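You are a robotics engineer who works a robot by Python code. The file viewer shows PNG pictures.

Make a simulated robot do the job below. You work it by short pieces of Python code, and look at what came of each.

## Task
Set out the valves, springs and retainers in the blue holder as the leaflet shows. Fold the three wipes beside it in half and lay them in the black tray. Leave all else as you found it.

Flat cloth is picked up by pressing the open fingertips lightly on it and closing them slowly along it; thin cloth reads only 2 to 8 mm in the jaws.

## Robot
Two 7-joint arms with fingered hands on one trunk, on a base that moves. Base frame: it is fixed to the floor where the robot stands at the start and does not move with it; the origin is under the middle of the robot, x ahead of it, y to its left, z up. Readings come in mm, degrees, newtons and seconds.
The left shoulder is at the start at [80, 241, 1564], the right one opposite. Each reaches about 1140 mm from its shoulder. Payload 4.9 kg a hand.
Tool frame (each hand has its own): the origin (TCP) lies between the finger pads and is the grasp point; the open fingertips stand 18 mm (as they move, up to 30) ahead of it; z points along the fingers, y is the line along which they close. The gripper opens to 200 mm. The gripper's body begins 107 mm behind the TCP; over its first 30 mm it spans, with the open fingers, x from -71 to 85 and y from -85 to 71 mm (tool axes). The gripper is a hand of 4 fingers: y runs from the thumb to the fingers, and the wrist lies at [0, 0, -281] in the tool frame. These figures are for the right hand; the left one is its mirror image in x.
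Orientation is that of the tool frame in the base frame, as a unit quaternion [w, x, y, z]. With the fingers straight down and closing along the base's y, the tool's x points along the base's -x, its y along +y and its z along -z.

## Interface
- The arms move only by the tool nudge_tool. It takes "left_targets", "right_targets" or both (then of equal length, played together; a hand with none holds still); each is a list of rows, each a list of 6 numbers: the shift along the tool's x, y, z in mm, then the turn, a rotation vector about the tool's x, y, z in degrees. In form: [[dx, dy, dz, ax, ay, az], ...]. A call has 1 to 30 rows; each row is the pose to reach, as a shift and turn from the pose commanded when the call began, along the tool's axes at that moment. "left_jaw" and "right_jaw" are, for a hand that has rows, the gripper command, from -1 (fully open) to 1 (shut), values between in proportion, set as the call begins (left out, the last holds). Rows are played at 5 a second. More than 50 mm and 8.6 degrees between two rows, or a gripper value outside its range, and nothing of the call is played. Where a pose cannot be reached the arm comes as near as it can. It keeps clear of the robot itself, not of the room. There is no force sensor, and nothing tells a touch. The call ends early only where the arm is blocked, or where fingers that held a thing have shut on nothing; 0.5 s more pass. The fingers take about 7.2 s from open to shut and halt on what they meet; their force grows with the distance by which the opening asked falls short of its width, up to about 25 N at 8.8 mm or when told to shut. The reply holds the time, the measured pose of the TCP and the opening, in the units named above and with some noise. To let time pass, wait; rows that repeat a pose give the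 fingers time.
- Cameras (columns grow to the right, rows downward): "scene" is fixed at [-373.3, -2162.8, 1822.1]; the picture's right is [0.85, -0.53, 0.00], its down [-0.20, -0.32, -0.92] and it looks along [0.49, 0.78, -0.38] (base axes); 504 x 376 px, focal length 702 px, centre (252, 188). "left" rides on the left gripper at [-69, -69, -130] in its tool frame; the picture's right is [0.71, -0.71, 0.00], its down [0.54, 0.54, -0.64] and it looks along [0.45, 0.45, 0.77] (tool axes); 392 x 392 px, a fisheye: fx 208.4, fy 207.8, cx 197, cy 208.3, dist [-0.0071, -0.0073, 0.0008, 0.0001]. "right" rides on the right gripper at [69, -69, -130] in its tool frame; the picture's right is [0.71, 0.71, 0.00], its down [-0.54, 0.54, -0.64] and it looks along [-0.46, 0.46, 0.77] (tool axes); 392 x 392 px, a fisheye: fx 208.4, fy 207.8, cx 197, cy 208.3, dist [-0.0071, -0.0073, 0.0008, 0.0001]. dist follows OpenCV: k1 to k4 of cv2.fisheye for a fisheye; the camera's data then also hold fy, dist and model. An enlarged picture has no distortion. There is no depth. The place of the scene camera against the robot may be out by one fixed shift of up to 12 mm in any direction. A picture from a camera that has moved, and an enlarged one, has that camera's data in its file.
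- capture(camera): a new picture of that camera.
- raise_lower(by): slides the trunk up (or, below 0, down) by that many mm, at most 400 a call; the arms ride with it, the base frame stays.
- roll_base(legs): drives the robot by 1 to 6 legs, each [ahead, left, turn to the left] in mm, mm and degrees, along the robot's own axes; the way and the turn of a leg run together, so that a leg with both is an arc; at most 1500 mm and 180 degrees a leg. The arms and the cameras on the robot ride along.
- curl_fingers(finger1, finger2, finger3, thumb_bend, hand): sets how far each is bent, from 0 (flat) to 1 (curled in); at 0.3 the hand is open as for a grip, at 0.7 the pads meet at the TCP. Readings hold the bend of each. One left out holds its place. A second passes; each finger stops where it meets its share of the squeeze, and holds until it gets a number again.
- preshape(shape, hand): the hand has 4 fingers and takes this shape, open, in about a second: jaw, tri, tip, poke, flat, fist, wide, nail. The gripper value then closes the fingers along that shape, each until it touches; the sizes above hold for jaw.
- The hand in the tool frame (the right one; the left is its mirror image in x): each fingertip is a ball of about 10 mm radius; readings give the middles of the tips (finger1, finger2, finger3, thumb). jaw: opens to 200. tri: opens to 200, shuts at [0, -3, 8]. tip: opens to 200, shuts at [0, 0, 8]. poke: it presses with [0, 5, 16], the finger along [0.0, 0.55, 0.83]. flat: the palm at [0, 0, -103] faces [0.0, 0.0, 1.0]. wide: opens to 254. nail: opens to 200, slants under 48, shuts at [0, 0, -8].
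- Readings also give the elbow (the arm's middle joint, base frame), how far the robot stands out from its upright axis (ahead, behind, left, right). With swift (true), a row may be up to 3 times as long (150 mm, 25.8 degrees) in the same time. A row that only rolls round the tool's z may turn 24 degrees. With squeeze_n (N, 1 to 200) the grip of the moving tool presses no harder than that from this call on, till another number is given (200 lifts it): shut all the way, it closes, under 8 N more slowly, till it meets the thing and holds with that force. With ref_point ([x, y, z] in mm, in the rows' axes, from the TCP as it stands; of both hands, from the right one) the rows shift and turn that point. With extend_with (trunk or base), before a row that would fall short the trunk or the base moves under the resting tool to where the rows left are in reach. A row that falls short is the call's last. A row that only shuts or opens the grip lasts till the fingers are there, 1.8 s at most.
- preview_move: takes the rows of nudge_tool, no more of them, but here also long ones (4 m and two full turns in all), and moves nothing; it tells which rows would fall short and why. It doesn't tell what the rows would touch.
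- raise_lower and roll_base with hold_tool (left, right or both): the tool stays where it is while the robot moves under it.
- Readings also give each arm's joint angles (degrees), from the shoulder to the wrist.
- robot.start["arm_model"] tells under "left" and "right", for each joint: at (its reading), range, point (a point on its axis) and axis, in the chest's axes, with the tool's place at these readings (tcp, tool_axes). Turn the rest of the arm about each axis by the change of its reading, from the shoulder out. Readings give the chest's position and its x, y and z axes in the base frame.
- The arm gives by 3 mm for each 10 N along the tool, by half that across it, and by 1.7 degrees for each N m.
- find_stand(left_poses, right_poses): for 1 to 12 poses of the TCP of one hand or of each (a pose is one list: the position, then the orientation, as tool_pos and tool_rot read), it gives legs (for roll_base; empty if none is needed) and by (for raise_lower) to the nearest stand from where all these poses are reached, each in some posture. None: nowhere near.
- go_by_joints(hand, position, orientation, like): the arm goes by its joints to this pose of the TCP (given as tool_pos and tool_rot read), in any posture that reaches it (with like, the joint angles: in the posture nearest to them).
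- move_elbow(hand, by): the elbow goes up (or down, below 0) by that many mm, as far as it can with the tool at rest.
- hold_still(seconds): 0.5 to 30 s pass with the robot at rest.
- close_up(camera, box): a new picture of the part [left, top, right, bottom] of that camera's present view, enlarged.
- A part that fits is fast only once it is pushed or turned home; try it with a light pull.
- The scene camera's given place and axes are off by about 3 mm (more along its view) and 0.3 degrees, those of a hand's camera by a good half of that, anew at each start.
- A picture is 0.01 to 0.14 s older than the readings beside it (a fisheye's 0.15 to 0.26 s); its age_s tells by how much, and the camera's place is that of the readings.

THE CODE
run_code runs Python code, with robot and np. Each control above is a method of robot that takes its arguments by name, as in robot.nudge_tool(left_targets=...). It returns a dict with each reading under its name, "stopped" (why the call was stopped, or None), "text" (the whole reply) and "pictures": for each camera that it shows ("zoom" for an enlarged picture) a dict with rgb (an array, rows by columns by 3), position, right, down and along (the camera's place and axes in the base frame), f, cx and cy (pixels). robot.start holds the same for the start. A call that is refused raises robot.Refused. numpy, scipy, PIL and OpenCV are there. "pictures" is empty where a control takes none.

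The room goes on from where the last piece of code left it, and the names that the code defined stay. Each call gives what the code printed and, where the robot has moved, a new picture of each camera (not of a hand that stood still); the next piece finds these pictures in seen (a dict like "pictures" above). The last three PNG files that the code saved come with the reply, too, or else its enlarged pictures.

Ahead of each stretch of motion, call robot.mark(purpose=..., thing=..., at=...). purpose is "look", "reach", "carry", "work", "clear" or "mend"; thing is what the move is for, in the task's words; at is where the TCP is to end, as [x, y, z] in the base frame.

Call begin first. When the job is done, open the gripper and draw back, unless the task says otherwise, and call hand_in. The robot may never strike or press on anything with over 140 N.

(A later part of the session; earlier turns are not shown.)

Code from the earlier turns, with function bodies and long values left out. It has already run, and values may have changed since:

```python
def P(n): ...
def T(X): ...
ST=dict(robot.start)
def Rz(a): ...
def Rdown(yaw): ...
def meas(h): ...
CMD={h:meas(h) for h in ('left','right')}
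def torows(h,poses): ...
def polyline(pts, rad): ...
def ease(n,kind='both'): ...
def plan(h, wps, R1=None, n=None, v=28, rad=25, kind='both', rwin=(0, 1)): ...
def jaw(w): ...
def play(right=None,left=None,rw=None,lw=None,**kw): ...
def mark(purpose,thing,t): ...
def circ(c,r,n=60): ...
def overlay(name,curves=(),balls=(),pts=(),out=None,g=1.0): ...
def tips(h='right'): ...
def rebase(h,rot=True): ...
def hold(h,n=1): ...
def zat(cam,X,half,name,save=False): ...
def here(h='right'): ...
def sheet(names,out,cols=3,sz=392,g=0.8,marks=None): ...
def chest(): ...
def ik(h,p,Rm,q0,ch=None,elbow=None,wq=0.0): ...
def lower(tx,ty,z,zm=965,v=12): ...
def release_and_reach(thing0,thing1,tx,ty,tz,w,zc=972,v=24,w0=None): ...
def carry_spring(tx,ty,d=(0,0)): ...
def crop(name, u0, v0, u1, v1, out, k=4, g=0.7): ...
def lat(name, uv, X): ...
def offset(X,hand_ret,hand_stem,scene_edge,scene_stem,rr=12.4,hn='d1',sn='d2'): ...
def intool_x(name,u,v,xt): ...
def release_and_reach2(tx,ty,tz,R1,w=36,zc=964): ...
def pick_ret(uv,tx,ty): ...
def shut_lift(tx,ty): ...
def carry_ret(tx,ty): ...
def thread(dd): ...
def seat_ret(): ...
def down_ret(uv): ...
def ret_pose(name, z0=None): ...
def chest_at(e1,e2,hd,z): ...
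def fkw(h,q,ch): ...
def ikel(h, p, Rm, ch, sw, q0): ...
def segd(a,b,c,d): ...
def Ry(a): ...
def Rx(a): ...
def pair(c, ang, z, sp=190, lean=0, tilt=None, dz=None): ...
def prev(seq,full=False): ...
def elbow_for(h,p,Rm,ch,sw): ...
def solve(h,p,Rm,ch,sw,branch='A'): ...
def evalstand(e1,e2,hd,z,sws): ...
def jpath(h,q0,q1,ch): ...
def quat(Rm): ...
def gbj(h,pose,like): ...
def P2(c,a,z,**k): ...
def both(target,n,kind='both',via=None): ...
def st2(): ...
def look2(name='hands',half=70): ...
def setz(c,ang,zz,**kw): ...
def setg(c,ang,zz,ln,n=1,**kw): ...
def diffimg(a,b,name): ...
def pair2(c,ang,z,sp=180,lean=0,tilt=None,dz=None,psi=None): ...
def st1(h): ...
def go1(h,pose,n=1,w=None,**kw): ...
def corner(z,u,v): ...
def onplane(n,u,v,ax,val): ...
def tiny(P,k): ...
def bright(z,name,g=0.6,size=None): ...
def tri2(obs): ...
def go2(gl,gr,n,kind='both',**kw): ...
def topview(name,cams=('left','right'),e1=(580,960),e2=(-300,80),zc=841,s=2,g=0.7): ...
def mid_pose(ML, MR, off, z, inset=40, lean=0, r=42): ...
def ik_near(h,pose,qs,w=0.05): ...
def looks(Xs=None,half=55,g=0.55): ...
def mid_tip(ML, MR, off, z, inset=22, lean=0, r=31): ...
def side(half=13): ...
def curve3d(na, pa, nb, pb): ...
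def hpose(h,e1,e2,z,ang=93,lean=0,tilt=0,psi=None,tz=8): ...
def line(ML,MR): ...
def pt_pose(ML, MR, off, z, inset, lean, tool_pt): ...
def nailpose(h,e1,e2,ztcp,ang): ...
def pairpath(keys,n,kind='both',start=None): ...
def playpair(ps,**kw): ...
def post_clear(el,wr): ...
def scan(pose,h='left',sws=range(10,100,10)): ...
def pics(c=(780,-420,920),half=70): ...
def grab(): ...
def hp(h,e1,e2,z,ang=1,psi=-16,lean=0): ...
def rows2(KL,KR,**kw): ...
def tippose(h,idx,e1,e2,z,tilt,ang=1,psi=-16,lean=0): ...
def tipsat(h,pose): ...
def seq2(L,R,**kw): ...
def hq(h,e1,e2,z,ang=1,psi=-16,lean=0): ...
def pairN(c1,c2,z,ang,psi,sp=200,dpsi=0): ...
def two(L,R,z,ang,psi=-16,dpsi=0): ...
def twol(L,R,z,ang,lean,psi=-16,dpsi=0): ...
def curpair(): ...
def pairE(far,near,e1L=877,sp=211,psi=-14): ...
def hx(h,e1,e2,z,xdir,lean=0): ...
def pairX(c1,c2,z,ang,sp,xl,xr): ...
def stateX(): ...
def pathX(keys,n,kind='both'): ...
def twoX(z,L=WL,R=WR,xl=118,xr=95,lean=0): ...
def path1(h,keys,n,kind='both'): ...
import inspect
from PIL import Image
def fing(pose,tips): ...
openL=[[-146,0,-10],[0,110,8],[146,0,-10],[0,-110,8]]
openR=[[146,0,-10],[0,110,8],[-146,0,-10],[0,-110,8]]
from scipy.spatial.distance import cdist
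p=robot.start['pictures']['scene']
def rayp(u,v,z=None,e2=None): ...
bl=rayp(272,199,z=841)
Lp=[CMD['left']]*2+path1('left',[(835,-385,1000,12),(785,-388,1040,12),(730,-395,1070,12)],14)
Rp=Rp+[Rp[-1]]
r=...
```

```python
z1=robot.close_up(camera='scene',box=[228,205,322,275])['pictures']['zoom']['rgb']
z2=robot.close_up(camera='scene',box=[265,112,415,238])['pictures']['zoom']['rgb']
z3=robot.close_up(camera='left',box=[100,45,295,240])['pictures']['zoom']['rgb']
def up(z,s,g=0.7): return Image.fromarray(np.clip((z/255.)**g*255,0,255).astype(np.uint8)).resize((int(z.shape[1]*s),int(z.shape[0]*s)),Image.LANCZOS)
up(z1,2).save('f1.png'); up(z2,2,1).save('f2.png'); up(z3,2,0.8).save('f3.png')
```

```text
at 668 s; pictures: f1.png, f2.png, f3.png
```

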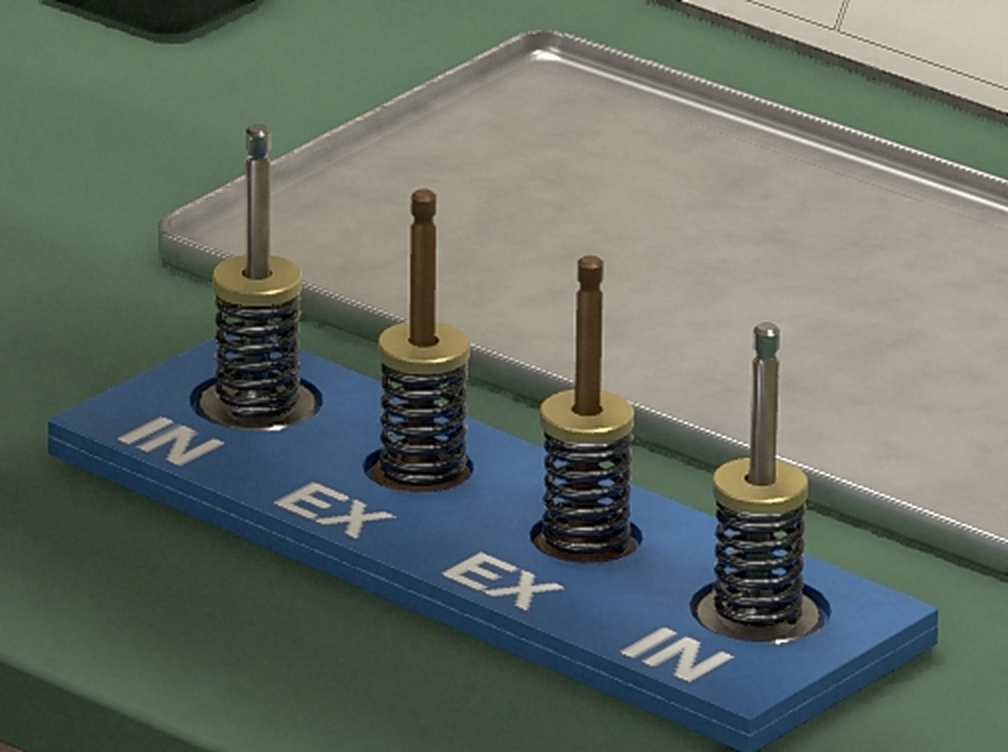

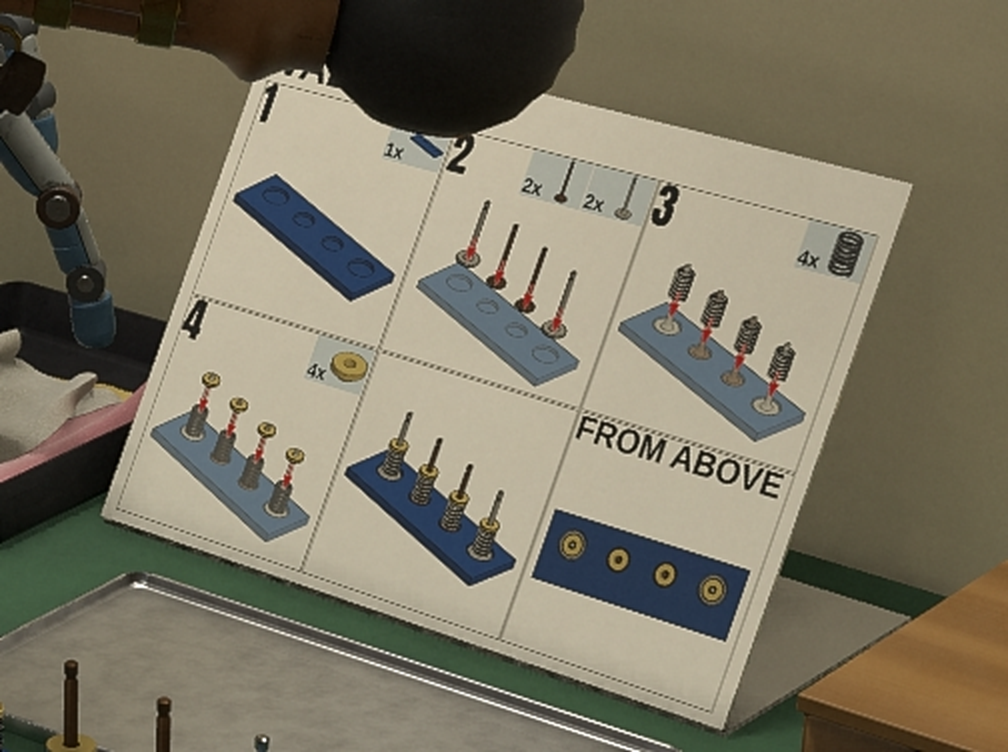

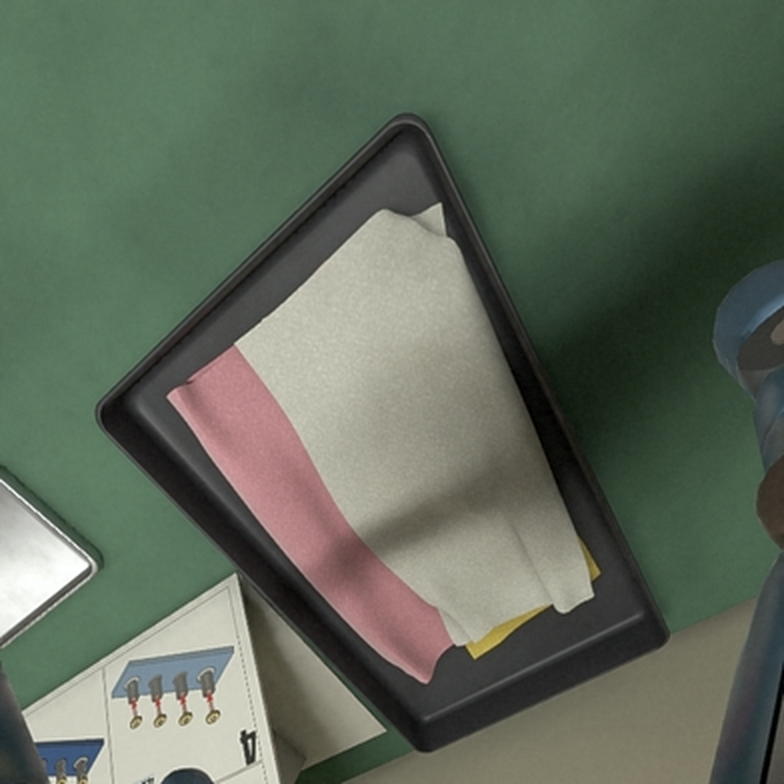

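Request:
hand_in()

```text
Handed in.
```

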